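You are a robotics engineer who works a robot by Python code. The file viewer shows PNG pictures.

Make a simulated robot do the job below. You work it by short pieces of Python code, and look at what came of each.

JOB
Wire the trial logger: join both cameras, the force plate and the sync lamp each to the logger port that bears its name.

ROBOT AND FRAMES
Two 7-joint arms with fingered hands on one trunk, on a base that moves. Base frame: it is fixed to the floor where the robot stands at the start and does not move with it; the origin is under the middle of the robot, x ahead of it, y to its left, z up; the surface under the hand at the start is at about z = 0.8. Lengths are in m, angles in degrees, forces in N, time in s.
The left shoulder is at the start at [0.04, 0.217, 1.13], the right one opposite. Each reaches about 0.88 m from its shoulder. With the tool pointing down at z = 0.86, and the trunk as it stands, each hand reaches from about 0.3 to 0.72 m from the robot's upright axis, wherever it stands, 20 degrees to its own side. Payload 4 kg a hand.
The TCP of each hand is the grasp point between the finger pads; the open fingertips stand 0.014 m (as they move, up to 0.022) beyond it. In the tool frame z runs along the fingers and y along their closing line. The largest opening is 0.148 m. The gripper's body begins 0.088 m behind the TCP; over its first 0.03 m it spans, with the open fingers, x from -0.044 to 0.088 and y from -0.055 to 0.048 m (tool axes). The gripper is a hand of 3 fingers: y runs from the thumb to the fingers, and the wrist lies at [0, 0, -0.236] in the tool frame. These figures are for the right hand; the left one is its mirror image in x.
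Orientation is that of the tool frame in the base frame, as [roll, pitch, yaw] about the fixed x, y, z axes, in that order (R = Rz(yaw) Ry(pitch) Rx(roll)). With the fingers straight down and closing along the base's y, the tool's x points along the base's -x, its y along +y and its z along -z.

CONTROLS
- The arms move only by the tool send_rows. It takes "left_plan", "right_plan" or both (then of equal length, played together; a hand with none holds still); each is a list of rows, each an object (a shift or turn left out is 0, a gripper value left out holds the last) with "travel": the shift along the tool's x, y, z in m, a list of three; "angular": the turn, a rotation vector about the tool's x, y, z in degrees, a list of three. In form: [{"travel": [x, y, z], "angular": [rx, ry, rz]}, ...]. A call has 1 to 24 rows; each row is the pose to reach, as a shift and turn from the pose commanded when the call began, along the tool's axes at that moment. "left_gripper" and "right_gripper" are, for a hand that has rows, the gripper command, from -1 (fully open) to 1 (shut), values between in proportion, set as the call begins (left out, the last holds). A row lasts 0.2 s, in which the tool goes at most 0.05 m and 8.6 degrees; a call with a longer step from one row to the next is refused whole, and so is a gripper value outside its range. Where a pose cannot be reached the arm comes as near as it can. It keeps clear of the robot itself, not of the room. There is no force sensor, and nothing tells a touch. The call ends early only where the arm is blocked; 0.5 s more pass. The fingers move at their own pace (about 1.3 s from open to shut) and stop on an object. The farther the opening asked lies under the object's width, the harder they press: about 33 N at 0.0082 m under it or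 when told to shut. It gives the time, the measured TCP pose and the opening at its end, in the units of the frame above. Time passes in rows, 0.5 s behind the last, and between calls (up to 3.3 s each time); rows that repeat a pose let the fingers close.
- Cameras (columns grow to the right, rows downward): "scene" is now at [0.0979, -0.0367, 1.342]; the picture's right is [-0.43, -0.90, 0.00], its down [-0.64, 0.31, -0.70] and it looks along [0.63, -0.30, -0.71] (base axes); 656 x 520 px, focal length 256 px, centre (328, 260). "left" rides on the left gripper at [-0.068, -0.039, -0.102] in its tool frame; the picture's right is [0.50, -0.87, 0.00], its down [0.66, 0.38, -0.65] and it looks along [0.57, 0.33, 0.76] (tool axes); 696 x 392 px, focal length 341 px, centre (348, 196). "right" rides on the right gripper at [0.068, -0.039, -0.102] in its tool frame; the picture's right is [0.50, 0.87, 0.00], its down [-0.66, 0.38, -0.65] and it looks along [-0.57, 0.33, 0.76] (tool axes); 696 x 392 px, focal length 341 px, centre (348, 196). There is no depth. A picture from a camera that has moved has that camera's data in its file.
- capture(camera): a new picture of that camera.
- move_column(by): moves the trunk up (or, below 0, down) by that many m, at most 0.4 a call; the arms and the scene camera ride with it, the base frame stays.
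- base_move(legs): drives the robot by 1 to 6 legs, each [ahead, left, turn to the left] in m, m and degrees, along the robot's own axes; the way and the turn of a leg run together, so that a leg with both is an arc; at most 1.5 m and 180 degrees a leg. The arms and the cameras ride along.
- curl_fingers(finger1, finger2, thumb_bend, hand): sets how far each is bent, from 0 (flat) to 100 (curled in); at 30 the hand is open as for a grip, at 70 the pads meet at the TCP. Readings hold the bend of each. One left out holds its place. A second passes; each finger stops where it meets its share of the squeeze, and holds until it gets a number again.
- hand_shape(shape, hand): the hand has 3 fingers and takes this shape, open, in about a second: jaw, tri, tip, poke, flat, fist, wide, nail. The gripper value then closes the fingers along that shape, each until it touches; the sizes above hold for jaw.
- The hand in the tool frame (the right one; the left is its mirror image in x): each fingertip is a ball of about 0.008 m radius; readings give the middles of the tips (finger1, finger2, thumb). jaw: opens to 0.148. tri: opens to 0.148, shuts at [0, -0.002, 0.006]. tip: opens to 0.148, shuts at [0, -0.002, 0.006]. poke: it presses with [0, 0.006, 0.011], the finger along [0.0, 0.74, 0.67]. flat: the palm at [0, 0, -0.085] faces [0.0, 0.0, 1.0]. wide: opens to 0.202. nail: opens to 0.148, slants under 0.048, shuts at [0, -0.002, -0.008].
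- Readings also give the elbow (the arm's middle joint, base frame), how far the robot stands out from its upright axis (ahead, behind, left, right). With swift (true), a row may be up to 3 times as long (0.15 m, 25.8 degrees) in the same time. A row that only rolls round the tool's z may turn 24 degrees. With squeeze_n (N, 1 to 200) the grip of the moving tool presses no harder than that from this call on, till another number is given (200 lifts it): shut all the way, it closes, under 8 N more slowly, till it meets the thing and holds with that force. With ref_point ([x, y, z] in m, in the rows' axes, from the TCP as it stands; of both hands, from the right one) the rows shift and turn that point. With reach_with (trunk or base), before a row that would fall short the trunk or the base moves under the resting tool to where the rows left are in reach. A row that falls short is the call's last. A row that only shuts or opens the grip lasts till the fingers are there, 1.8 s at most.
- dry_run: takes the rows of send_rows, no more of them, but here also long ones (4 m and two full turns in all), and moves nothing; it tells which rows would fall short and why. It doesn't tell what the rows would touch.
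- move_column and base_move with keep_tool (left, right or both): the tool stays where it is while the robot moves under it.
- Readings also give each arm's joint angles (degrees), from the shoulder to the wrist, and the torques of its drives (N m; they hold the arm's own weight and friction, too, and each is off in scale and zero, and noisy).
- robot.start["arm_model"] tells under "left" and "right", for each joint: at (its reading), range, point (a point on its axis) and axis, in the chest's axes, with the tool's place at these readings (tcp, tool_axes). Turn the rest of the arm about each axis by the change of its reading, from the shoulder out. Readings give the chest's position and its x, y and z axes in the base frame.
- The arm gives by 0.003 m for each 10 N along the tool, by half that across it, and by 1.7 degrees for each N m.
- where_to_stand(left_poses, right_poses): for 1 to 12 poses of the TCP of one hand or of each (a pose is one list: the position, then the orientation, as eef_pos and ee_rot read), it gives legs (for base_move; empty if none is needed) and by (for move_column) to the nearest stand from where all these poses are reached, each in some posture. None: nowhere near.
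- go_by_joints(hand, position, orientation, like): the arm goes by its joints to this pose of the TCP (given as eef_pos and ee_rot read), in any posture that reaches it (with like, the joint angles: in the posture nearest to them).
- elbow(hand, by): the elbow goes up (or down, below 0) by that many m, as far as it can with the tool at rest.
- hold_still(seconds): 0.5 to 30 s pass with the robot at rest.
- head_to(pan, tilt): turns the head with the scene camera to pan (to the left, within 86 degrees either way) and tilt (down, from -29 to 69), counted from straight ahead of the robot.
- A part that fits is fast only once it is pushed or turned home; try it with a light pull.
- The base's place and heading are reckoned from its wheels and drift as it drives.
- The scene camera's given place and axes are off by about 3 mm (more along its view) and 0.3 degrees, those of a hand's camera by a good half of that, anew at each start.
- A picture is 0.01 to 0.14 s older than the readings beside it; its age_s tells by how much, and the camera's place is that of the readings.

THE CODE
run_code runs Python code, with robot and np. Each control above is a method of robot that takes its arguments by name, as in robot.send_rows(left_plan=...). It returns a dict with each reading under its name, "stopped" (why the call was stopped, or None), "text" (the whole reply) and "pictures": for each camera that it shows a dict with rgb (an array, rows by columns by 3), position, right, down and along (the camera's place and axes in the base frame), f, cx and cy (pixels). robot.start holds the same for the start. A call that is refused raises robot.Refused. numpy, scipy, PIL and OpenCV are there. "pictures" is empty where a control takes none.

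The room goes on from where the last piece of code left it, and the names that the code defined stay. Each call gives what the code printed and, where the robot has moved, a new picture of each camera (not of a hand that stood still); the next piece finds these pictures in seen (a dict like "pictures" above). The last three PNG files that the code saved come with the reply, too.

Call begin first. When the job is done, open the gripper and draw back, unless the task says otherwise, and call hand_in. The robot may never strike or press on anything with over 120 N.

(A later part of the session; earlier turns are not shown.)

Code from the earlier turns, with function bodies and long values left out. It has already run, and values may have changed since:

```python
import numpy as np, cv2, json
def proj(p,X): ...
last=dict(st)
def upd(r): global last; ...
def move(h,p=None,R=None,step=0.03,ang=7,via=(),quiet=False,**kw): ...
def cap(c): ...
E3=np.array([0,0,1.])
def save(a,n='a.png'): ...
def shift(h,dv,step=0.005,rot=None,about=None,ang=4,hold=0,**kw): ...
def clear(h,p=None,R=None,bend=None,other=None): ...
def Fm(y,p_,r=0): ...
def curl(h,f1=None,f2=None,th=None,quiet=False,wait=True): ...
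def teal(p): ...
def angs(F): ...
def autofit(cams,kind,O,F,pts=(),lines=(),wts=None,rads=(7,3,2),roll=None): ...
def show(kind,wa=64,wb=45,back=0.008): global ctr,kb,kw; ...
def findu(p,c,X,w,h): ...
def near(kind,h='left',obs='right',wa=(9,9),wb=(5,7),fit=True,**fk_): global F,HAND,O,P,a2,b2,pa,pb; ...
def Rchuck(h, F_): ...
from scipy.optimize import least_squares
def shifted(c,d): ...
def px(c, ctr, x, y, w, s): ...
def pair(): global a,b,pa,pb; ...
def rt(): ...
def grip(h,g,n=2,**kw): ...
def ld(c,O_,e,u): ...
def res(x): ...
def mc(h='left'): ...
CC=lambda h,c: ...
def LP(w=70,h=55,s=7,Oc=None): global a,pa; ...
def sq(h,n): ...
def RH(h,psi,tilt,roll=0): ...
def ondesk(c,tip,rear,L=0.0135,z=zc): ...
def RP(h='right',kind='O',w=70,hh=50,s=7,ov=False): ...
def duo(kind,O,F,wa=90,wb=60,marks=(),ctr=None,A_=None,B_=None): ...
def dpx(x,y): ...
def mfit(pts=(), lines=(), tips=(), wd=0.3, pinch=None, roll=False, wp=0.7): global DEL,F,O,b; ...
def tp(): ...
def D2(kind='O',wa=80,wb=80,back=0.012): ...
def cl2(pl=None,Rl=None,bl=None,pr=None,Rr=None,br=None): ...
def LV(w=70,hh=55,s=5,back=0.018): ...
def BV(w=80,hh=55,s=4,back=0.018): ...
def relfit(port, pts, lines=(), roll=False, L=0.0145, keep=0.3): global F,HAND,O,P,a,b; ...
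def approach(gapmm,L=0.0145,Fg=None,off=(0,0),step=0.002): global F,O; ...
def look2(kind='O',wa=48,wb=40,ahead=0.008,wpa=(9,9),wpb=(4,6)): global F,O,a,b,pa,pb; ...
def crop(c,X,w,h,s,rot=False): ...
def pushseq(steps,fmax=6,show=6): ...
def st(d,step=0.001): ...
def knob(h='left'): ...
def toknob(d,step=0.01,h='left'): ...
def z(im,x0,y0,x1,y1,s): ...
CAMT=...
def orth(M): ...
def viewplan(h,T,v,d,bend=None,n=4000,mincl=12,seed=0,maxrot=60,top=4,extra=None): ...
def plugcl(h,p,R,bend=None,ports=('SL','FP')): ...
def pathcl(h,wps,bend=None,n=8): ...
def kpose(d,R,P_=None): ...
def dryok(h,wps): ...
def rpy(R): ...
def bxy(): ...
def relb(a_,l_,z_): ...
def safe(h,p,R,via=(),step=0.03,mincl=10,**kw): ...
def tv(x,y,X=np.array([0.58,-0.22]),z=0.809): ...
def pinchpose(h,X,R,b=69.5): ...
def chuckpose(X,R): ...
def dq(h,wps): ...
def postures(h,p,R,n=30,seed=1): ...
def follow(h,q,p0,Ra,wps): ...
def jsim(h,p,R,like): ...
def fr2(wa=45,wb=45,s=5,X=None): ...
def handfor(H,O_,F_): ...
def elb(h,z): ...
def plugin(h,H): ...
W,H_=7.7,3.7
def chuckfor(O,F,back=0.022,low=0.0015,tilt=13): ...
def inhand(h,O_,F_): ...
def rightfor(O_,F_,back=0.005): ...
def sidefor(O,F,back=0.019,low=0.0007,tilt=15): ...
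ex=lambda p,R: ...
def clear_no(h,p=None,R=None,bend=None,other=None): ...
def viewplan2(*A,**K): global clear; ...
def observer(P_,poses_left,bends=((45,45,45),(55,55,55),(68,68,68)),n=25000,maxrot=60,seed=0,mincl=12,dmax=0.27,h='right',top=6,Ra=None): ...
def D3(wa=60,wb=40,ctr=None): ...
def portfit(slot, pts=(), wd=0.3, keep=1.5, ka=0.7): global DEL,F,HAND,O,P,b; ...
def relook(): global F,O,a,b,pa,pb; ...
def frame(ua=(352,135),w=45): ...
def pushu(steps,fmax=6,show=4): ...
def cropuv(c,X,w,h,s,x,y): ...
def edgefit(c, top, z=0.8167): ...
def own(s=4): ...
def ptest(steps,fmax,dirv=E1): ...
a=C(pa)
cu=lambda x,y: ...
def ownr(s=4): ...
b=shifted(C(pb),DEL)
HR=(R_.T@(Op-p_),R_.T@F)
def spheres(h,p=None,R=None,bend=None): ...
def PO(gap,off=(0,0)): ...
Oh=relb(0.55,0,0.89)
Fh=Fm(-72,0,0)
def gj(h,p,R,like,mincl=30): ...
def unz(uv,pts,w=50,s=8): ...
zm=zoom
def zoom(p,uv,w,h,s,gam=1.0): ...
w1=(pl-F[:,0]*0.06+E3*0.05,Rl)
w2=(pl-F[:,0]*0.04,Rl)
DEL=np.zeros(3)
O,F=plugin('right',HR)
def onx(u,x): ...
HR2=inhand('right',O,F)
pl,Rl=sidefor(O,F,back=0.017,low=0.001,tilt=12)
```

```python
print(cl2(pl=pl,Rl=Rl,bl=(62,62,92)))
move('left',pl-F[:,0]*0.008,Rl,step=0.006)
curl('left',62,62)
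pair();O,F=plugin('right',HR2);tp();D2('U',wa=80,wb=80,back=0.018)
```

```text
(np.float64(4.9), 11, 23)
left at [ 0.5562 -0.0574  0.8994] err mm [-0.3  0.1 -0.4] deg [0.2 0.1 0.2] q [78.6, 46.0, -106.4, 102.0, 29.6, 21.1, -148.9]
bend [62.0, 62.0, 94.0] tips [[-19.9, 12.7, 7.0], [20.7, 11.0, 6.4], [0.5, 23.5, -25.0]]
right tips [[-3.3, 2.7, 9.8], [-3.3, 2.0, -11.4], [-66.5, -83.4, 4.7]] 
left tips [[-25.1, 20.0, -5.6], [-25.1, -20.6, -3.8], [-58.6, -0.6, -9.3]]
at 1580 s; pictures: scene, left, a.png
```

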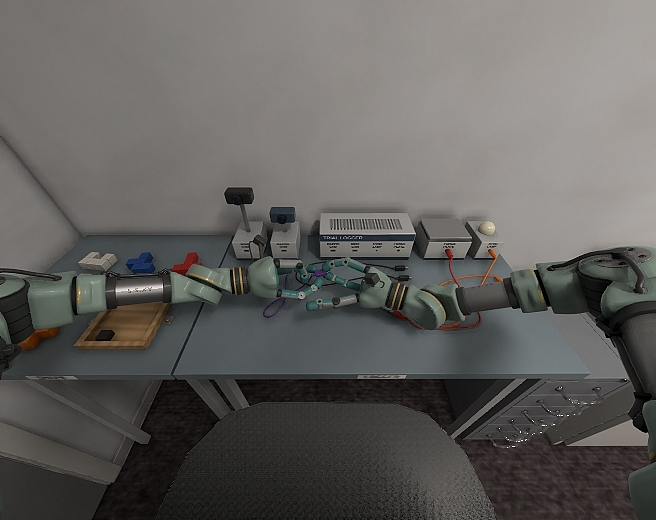

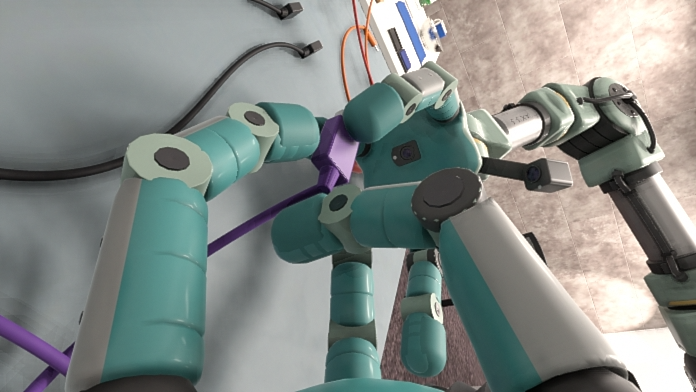

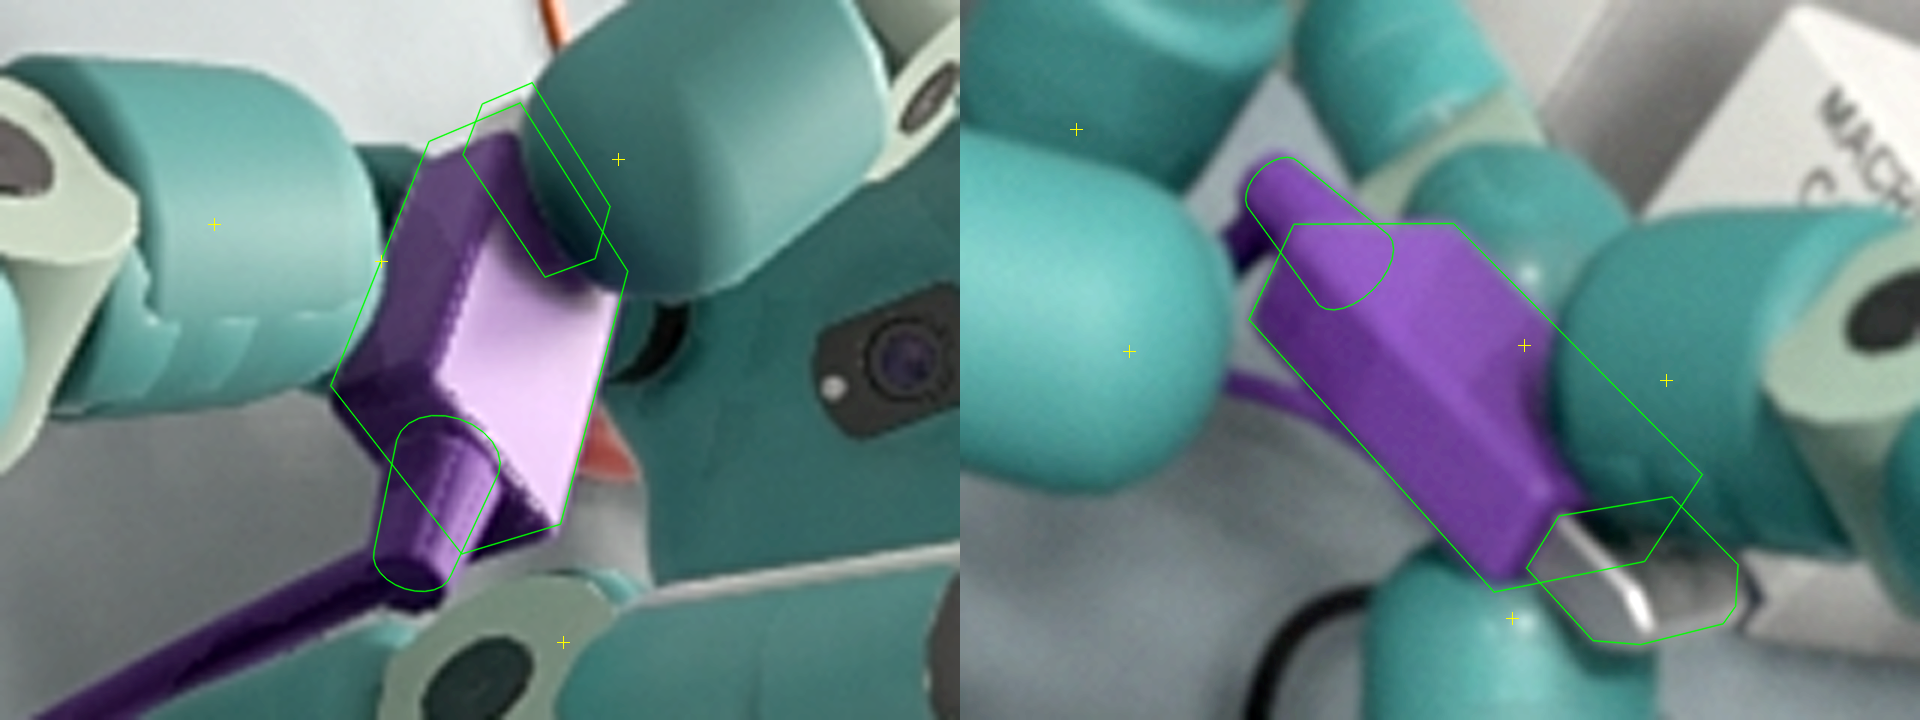

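```python
mfit(pts=[(437,378,(-27.7,W,H_)),(558,535,(-27.7,-W,H_)),(330,405,(-27.7,W,-H_)),(428,160,(-.3,W,-H_)),(515,130,(-.3,W,H_)),(620,288,(-.3,-W,H_)),(1498,582,(-.3,-W,-H_)),(1548,497,(-.3,-W,H_)),(1250,328,(-27.7,-W,-H_)),(1445,222,(-27.7,W,H_))],tips=[(1110,335)],roll=True,wd=0.3)
HR2=inhand('right',O,F)
pl,Rl=sidefor(O,F,back=0.016,low=0.0005,tilt=12)
move('left',pl,Rl,step=0.003)
curl('left',64,64)
pair();O,F=plugin('right',HR2);tp();D2('U',wa=80,wb=80,back=0.018)
```

```text
d [ 0.2  0.7 -1.6] dO [-0.9 -0.1 -0.7] ypr [-71.5   4.7   2.1] res [-0.9 -0.6 -0.9  0.5  1.3  0.2  0.6 -0.2  0.2 -0.7 -0.3 -0.6 -0.3  0.7  0.1  0.1 -0.6 -1.4 -0.5  0.4  2.4  0.3]
right tips [[-3.7, 4.1, 8.9], [-3.9, 3.2, -12.3], [-68.6, -80.8, 5.4]] 
left tips [[-24.6, 21.3, -4.9], [-25.4, -19.3, -2.6], [-58.5, 1.3, -8.1]]
left at [ 0.5574 -0.0653  0.8996] err mm [ 0.4  1.1 -0.4] deg [-0.1 -0.1  0.1] q [75.7, 45.4, -102.6, 102.4, 30.9, 18.2, -150.5]
bend [64.0, 64.0, 93.0] tips [[-16.4, 10.3, 5.7], [17.6, 9.9, 6.4], [0.5, 23.5, -25.0]]
right tips [[-3.7, 4.1, 8.9], [-3.9, 3.2, -12.3], [-68.6, -80.8, 5.4]] 
left tips [[-17.2, 16.5, -1.7], [-16.4, -17.5, -1.6], [-50.0, 0.3, -7.7]]
at 1585 s; pictures: scene, left, a.png
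```

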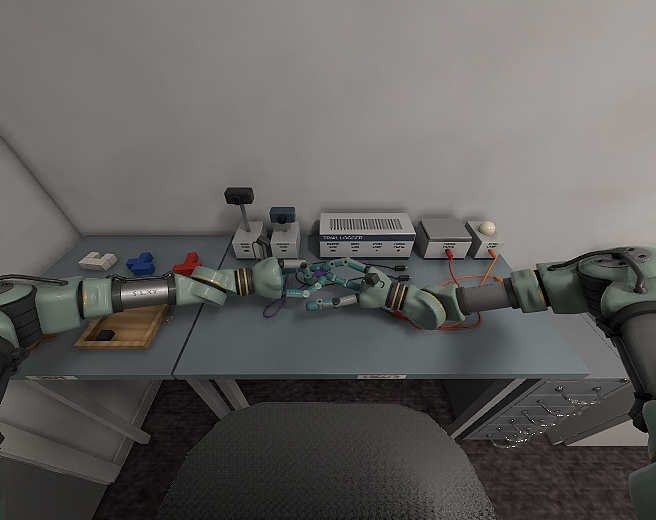

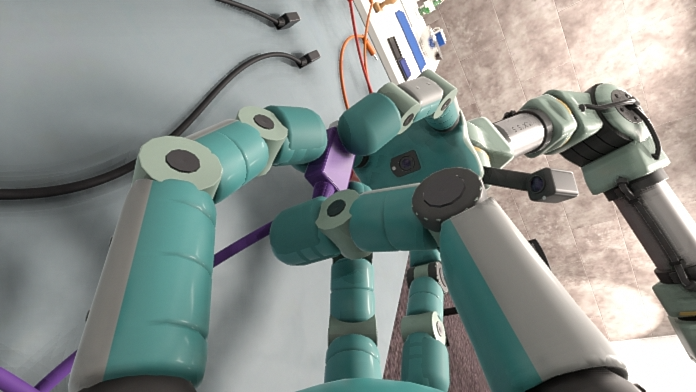

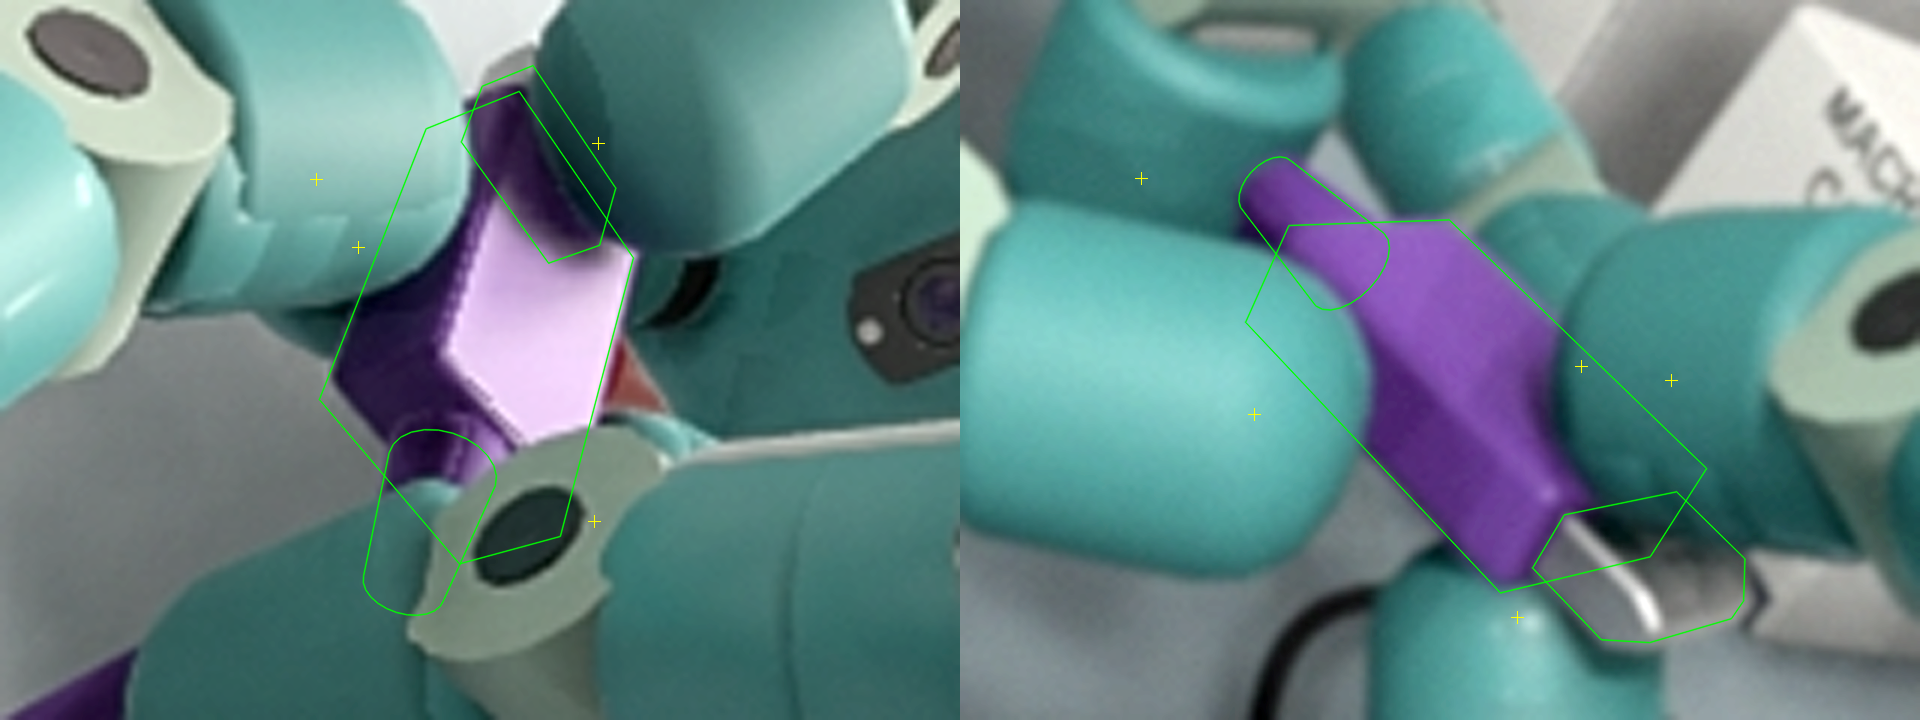

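```python
mfit(pts=[(442,348,(-27.7,W,H_)),(328,375,(-27.7,W,-H_)),(522,88,(-.3,W,H_)),(632,252,(-.3,-W,H_)),(1498,582,(-.3,-W,-H_)),(1548,497,(-.3,-W,H_)),(1448,220,(-27.7,W,H_)),(1278,180,(-38,0,0),0.5)],tips=[(1235,410)],roll=True,wd=0.3)
HR2=inhand('right',O,F)
```

```text
d [ 0.3 -0.9  0.7] dO [ 0.4 -0.4  0.5] ypr [-72.1   4.1   3.9] res [-1.3 -0.2  1.2  0.4  0.6 -0.3 -0.5 -0.2 -0.1  0.2 -0.2 -0.   0.4 -0.2 -0.5 -0.1  0.4  0.1]
right tips [[-3.4, 4.1, 9.0], [-3.4, 2.5, -12.2], [-67.2, -81.7, 7.3]] 
left tips [[-17.9, 15.8, -2.9], [-16.7, -18.1, -1.7], [-50.5, -1.0, -8.7]]
at 1585 s; pictures: none, as the robot has not moved
```

```python
shift('left',F@np.array([0.5,1.1,1.0])*1e-3,step=0.002)
sq('left',18)
ims=[fr2()]
for n in (65,66,67.3):
    curl('left',n,n);ims.append(fr2())
tp();save(np.hstack(ims))
```

```text
bend [64.0, 66.0, 92.0] tips [[-17.1, 9.6, 4.8], [13.9, 9.1, 5.1], [-0.2, 22.9, -25.2]]
bend [64.0, 66.0, 93.0] tips [[-14.6, 7.6, 8.2], [14.1, 6.3, 7.6], [-0.2, 22.9, -25.2]]
bend [65.0, 65.0, 94.0] tips [[-15.3, 5.9, 6.7], [14.1, 8.5, 8.0], [-0.4, 23.1, -23.5]]
right tips [[-4.4, 4.0, 7.4], [-7.4, 1.1, -13.1], [-68.6, -81.6, 7.5]] 
left tips [[-14.0, 14.8, 3.8], [-12.9, -14.7, 1.9], [-46.8, -0.9, -6.6]]
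at 1592 s; pictures: scene, right, a.png
```

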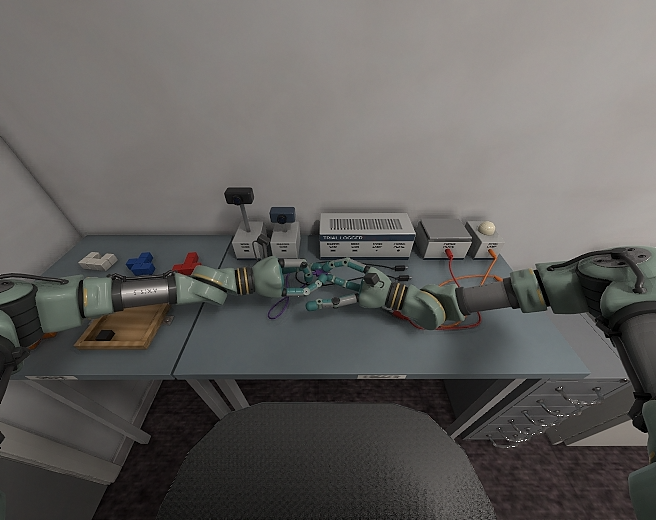

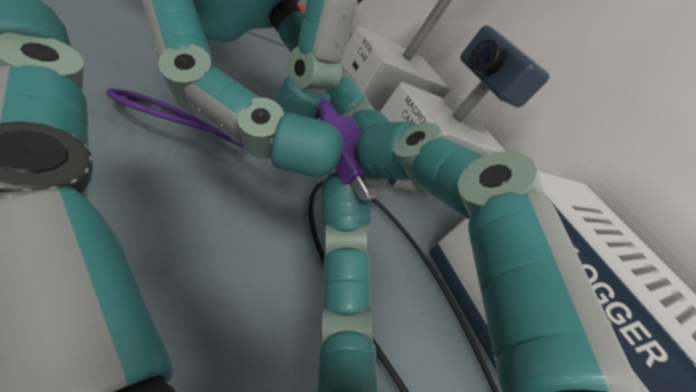

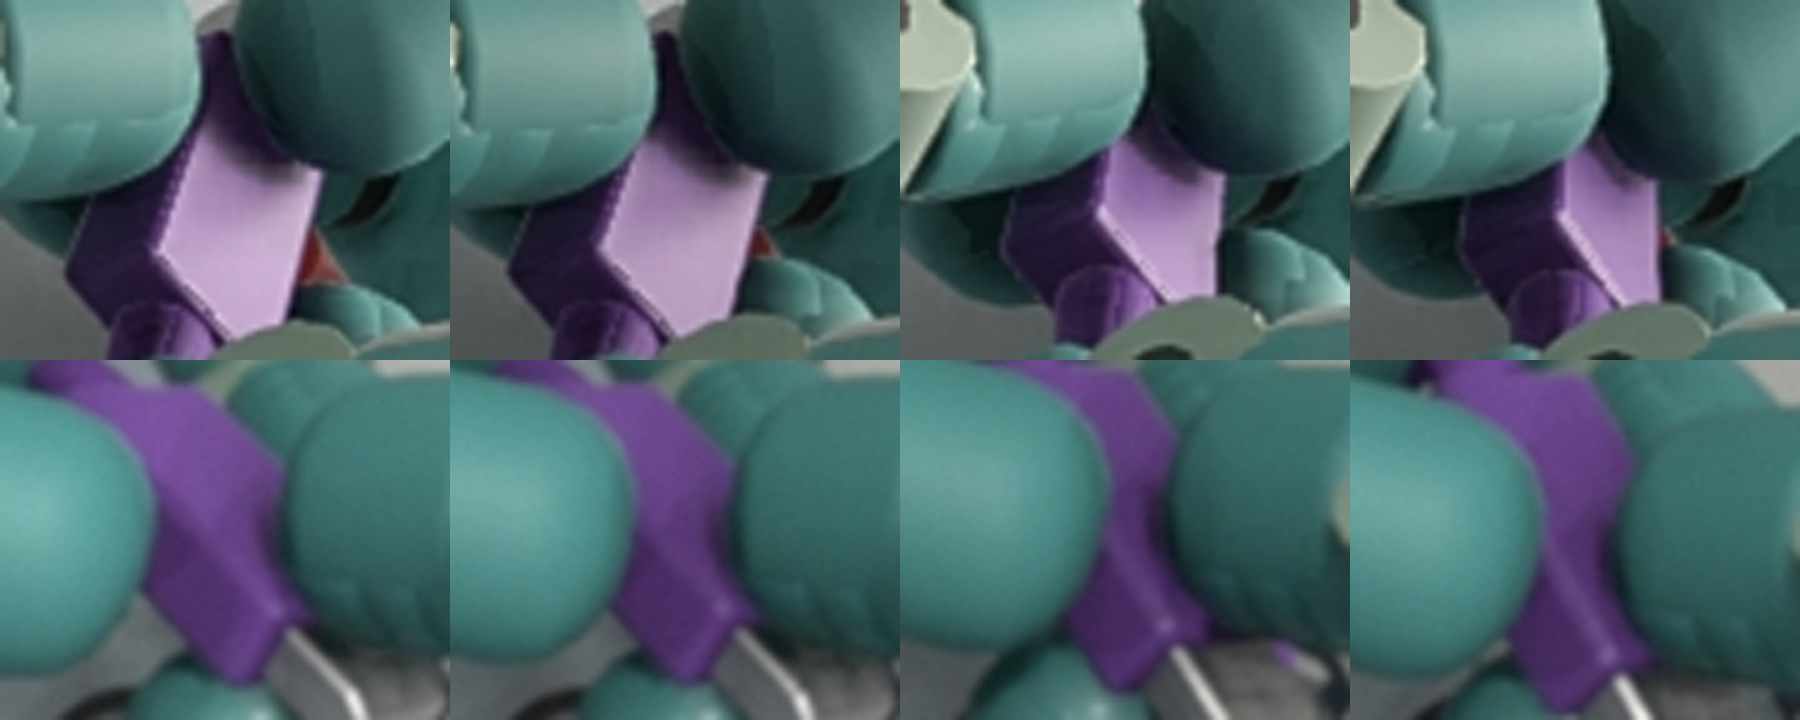

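```python
pair();O,F=plugin('right',HR2);D2('U',wa=80,wb=80,back=0.016)
```

```text
at 1593 s; pictures: scene, a.png
```

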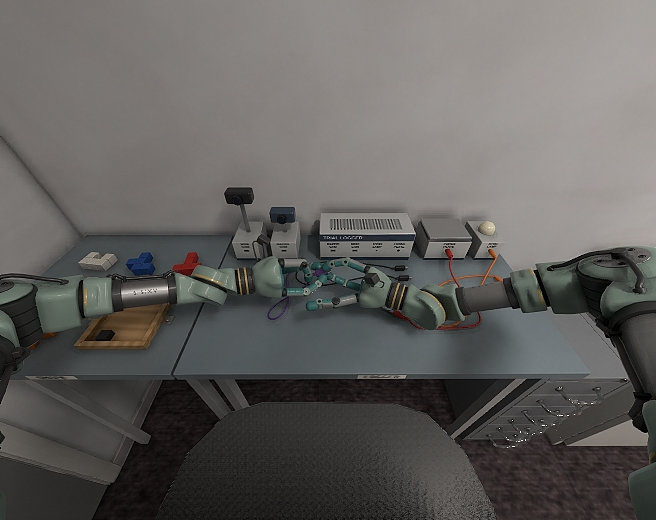

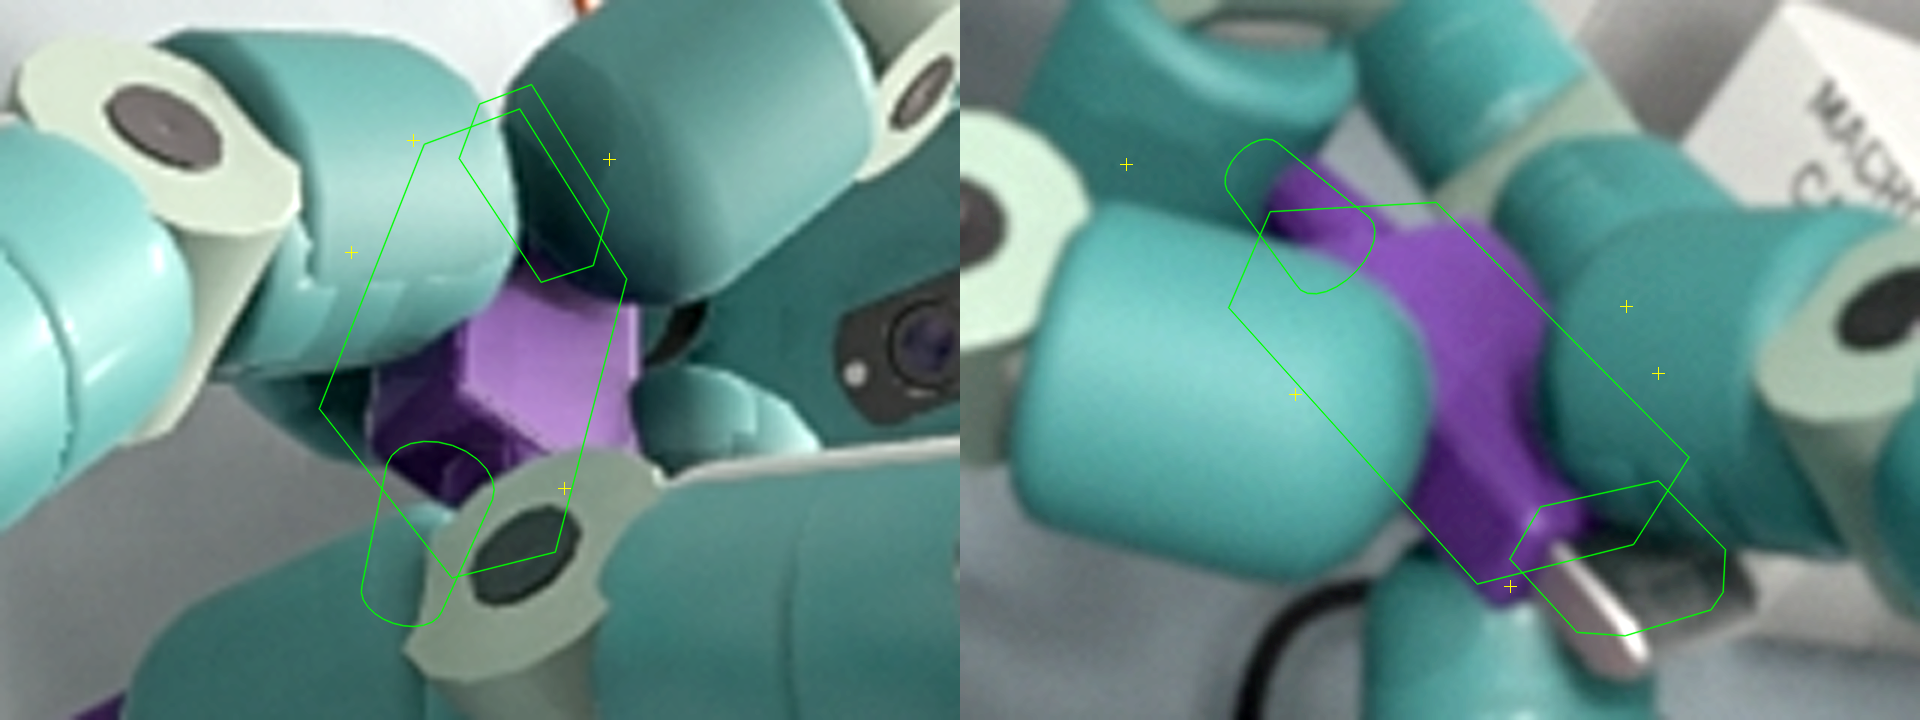

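```python
mfit(pts=[(462,385,(-27.7,W,H_)),(368,425,(-27.7,W,-H_)),(1498,608,(-.3,-W,-H_)),(1535,525,(-.3,-W,H_)),(1468,220,(-27.7,W,H_)),(1640,668,(9.5,-5.5,0.7)),(1755,600,(9.5,5.5,0.7),0.5),(1292,185,(-38,0,0),0.5)],lines=[(640,320,(-W,H_)),(636,430,(-W,H_)),(468,330,(W,H_))],tips=[(1290,410)],roll=True,wd=0.6)
D2('U',wa=80,wb=80,back=0.016)
```

```text
d [-1.4  1.9 -0.1] dO [-2.6 -1.5  0.4] ypr [-73.5   1.9   2.4] res [ 0.4 -0.5 -0.2 -1.3 -1.6 -0.6  1.7 -1.  -1.7  0.9  0.4 -0.6 -0.5  3.  -1.3 -0.8 -0.4  3.  -2.1  2.9  0.5]
right tips [[-6.4, 5.1, 8.9], [-7.4, 6.4, -12.0], [-68.4, -81.6, 2.2]] 
left tips [[-16.2, 18.4, 3.8], [-16.3, -10.5, -2.2], [-50.2, 1.4, -10.1]]
at 1593 s; pictures: a.png
```

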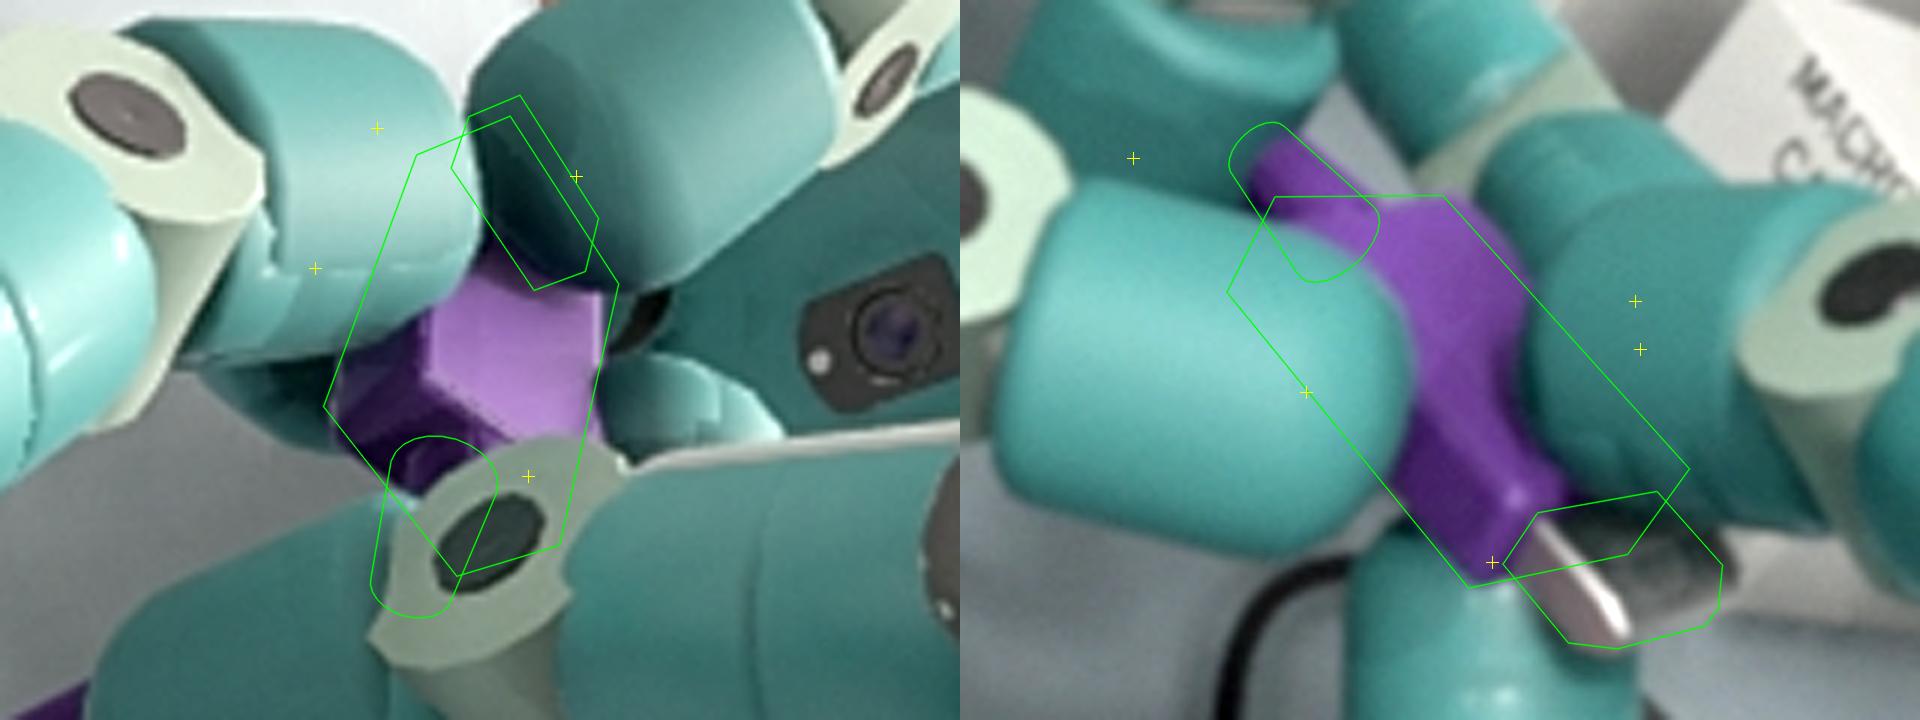

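```python
for k in range(6):
    r=upd(robot.hold_still(seconds=0.5));print(np.round(np.array(r['left_fingertips'])*1e3,1).tolist(),r['left_bend'],np.round(np.array(r['right_fingertips'][:2])*1e3,1).tolist())
print(r['text'])
```

```text
[[-13.2, 4.9, 6.7], [15.0, 8.4, 6.3], [-0.3, 23.5, -24.9]] [66.0, 65.0, 92.0] [[11.7, 5.6, 6.1], [-9.1, 7.9, 7.6]]
[[-6.7, 9.9, 5.5], [8.9, 1.8, 5.0], [-0.3, 23.5, -24.9]] [69.0, 70.0, 93.0] [[9.5, 5.6, 6.2], [-8.4, 8.3, 6.0]]
[[-12.9, 4.9, 6.1], [15.1, 14.6, 7.4], [0.1, 23.8, -26.7]] [67.0, 63.0, 95.0] [[6.9, 3.2, 4.0], [-7.0, 10.6, 5.7]]
[[-11.1, 5.2, 5.7], [9.8, -0.5, 4.1], [0.4, 23.0, -27.3]] [67.0, 70.0, 93.0] [[7.6, 7.3, 5.0], [-7.7, 6.8, 5.2]]
[[-11.1, 5.2, 5.7], [13.0, 9.3, 5.6], [0.4, 23.0, -27.3]] [67.0, 66.0, 95.0] [[6.7, 7.2, 4.6], [-9.7, 6.4, 7.1]]
[[-11.1, 5.2, 5.7], [11.3, 5.5, 6.1], [0.4, 23.0, -27.3]] [67.0, 68.0, 93.0] [[6.7, 7.2, 4.6], [-9.7, 6.4, 7.1]]
time: 1596.5
left_eef_pos: [0.5591, -0.0676, 0.9027]
left_ee_rot: [-97.3, 2.1, -166.3]
left_grip_width: 0.0249
left_shape: fingers
left_bend: [67.0, 68.0, 93.0]
left_fingertips: [[-0.0111, 0.0052, 0.0057], [0.0113, 0.0055, 0.0061], [0.0004, 0.023, -0.0273]]
left_joint angles: [76.0, 45.3, -102.8, 102.3, 30.9, 18.2, -150.2]
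left_joint torques: [15.34, 1.37, 6.02, 1.64, 0.14, 0.65, -0.03]
left_elbow: [0.3661, 0.3842, 1.0376]
right_eef_pos: [0.5549, -0.0881, 0.8908]
right_ee_rot: [161.6, -89.7, 79.4]
right_grip_width: 0.0914
right_shape: fingers
right_bend: [70.0, 68.0, 29.0]
right_fingertips: [[0.0067, 0.0072, 0.0046], [-0.0097, 0.0064, 0.0071], [-0.0004, -0.0987, -0.004]]
right_joint angles: [84.7, 36.6, -125.4, 102.7, -83.3, -42.3, -88.0]
right_joint torques: [22.43, 0.31, 6.89, 0.91, 0.0, -1.02, 0.03]
right_elbow: [0.3223, -0.4821, 1.0639]
trunk travel left (down, up): [-0.28, 0.226]
robot x, y, heading: [0.0169, -0.0397, -5.4]
stands out: [0.591, 0.276, 0.528, 0.493]
chest position: [0.0227, -0.0413, 1.1085]
chest axes: [[0.9958, -0.091, -0.0046], [0.091, 0.9959, -0.0002], [0.0046, -0.0002, 1.0]]
head pan, tilt: [0.1, 41.9]
at 1596 s; pictures: scene, right
```

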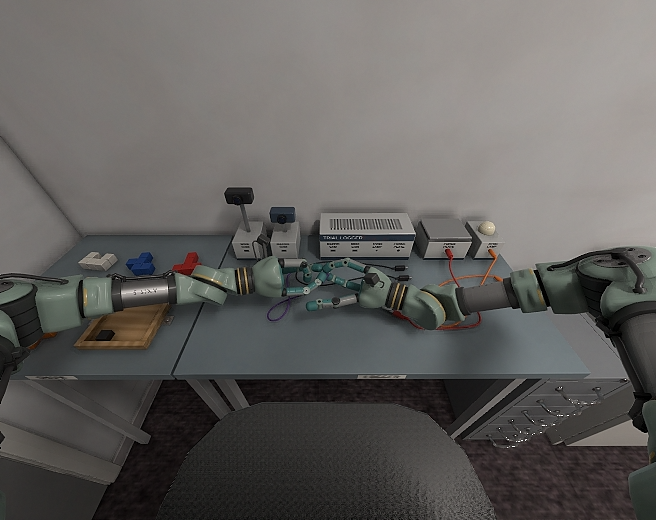

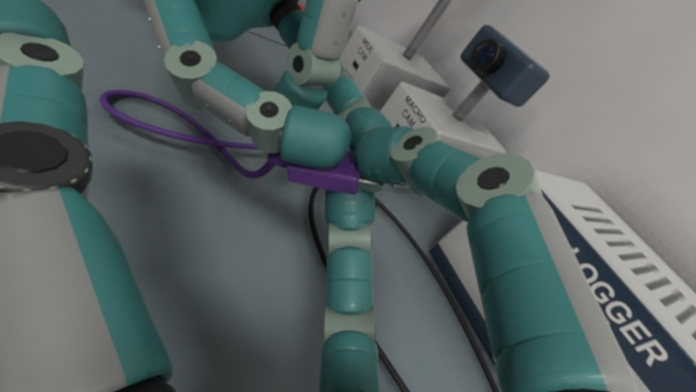

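```python
l=cap('left');r=cap('right')
save(np.hstack([zm(l,(335,170),w=110,s=4,g=1.0),zm(r,(335,165),w=110,s=4,g=1.5)]))
```

```text
at 1596 s; pictures: a.png
```

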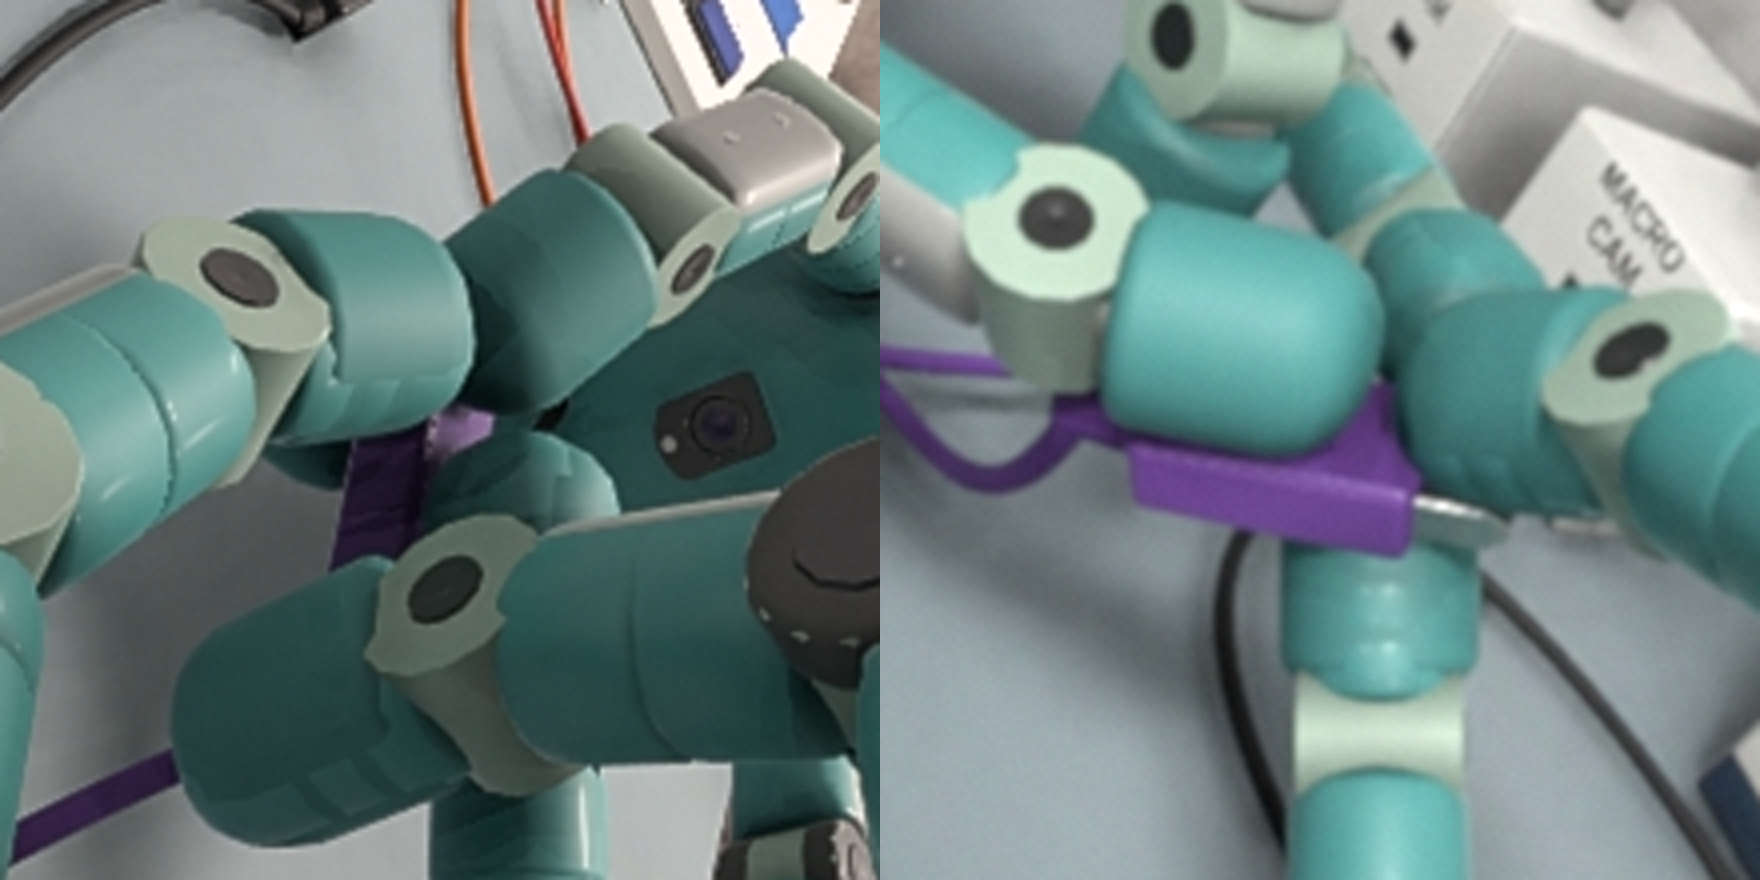

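```python
curl('left',60,60)
Fx=Fh[:,0]
shift('left',-Fx*0.03+E3*0.008,step=0.005)
pair()
save(np.hstack([zm(a,(335,150),w=110,s=4,g=1.0),zm(b,(335,165),w=110,s=4,g=1.5)]))
```

```text
bend [60.0, 60.0, 94.0] tips [[-23.0, 12.9, 5.5], [23.5, 12.4, 5.9], [1.4, 22.9, -23.7]]
at 1601 s; pictures: scene, left, a.png
```

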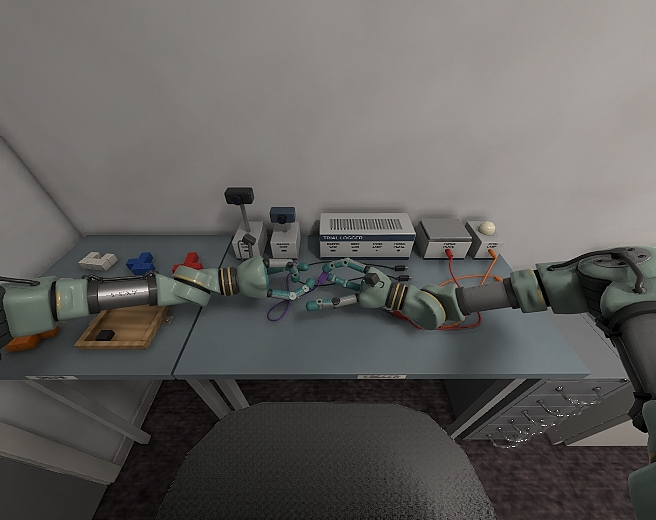

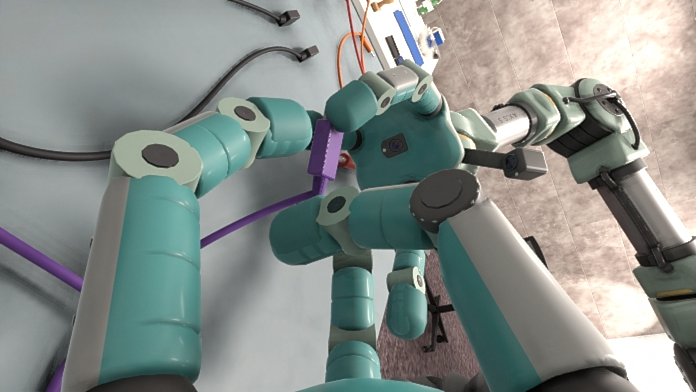

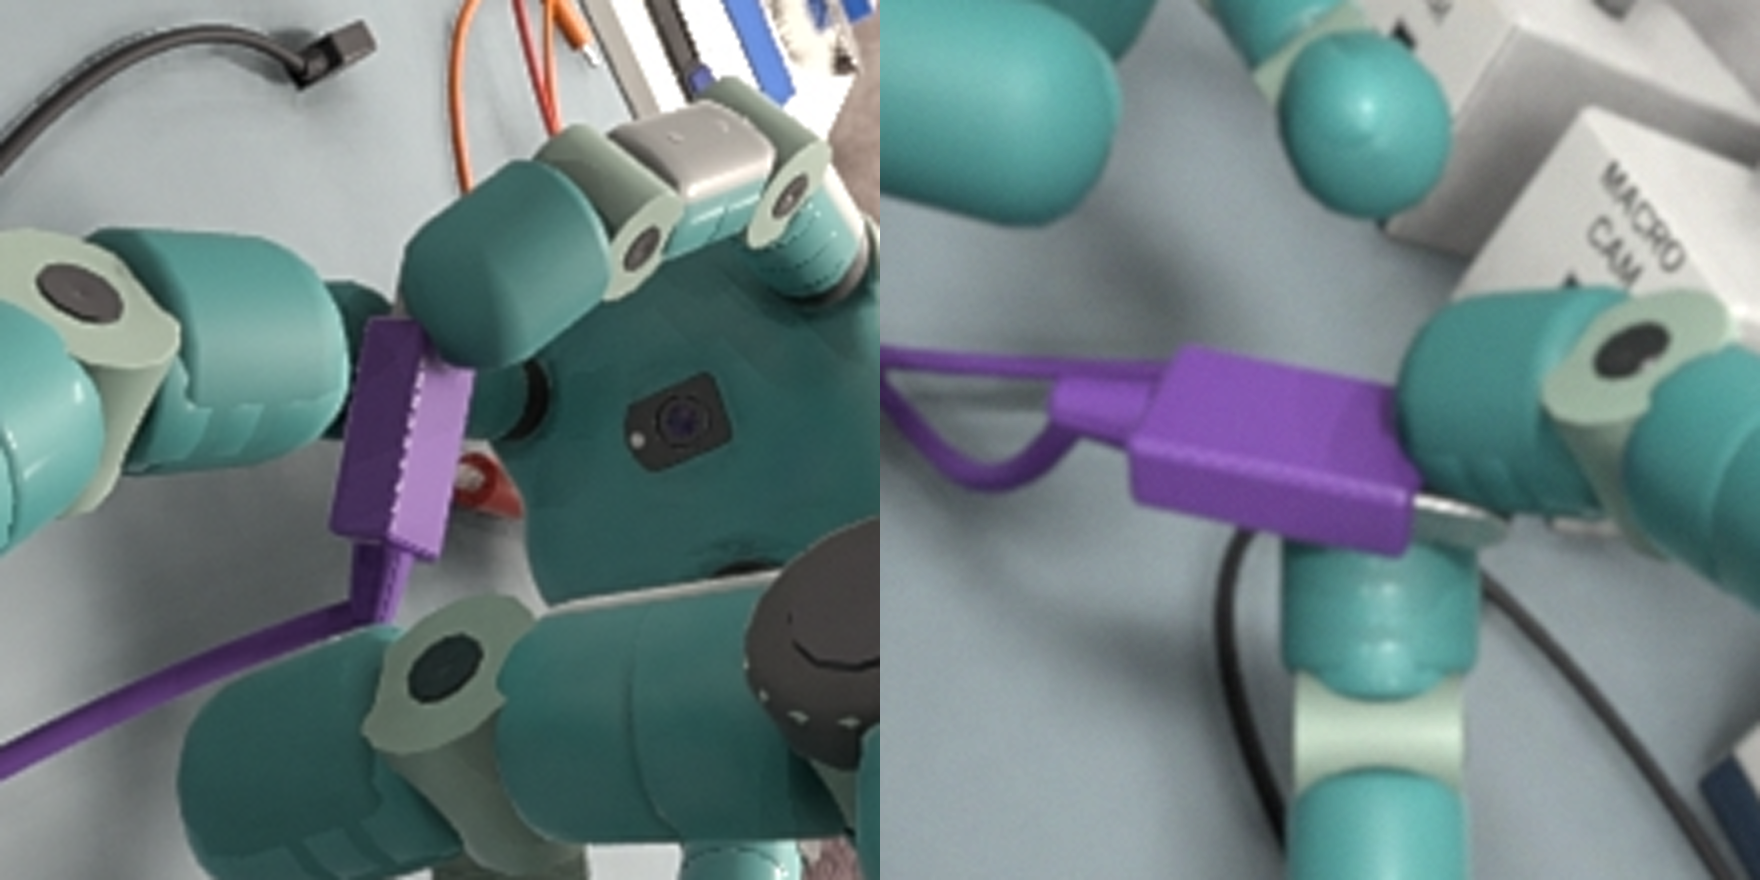

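```python
def rawfit(A_,B_,a0,wd=0.3):
    global O,F,DEL,b
    def res(x):
        O_=O+x[3:6]*1e-3;F_=Fm(*x[6:9]);bb=shifted(b,x[:3]*1e-3)
        return np.concatenate([proj(a,O_+F_@np.array(X)*1e-3)-u for u,X in A_]+[proj(bb,O_+F_@np.array(X)*1e-3)-u for u,X in B_]+[x[:3]*wd])
    s_=least_squares(res,np.r_[np.zeros(6),a0]);x=s_.x;print('d',np.round(x[:3],1),'ypr',np.round(x[6:],1),'res',np.round(s_.fun,1))
    DEL=DEL+x[:3]*1e-3;b=shifted(b,x[:3]*1e-3);O=O+x[3:6]*1e-3;F=Fm(*x[6:9]);tp()
A_=list(zip(unz((335,150),[(370,320),(420,322),(328,528),(388,540),(440,558),(372,618)],110,4),[(-.3,W,-H_),(-.3,W,H_),(-27.7,W,-H_),(-27.7,W,H_),(-27.7,-W,H_),(-38,0,0)]))
B_=list(zip(unz((335,165),[(528,555),(532,495),(252,492),(250,437),(305,345),(175,395)],110,4),[(-.3,-W,-H_),(-.3,-W,H_),(-27.7,-W,-H_),(-27.7,-W,H_),(-27.7,W,H_),(-38,0,0)]))
rawfit(A_,B_,[-72,35,0])
HR2=inhand('right',O,F)
for Ft in (Fm(-72,0,0),Fm(-72,10,0)):
    p2,R2=handfor(HR2,Oh+[0,0,0.02],Ft);print(np.round(R2[:,2],2),clear('right',p2,R2),dq('right',[(p2,R2)]))
D2('U',wa=80,wb=80,back=0.016)
```

```text
d [ 2.4 -3.  -2.4] ypr [-37.9  24.1   8.5] res [-0.2 -0.3  0.3 -0.4  1.2  0.6 -0.8 -1.1 -0.8  0.1  0.3  1.3 -0.4 -0.2  0.6  0.1 -0.1  0.5 -0.4 -0.7 -0.7 -0.2  1.1  0.5  0.7 -0.9 -0.7]
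right tips [[2.9, 6.2, 4.7], [-5.0, 6.1, -9.9], [-93.8, -20.7, 44.3]] 
left tips [[-20.8, 51.2, 11.7], [-44.3, 13.9, 26.6], [-58.9, 51.1, 21.5]]
[ 0.9   0.43 -0.05] {'desk': 57, 'L1': 124, 'other': 3} ok
[ 0.9   0.42 -0.09] {'desk': 59, 'L1': 125, 'other': 4} ok
at 1601 s; pictures: scene, a.png
```

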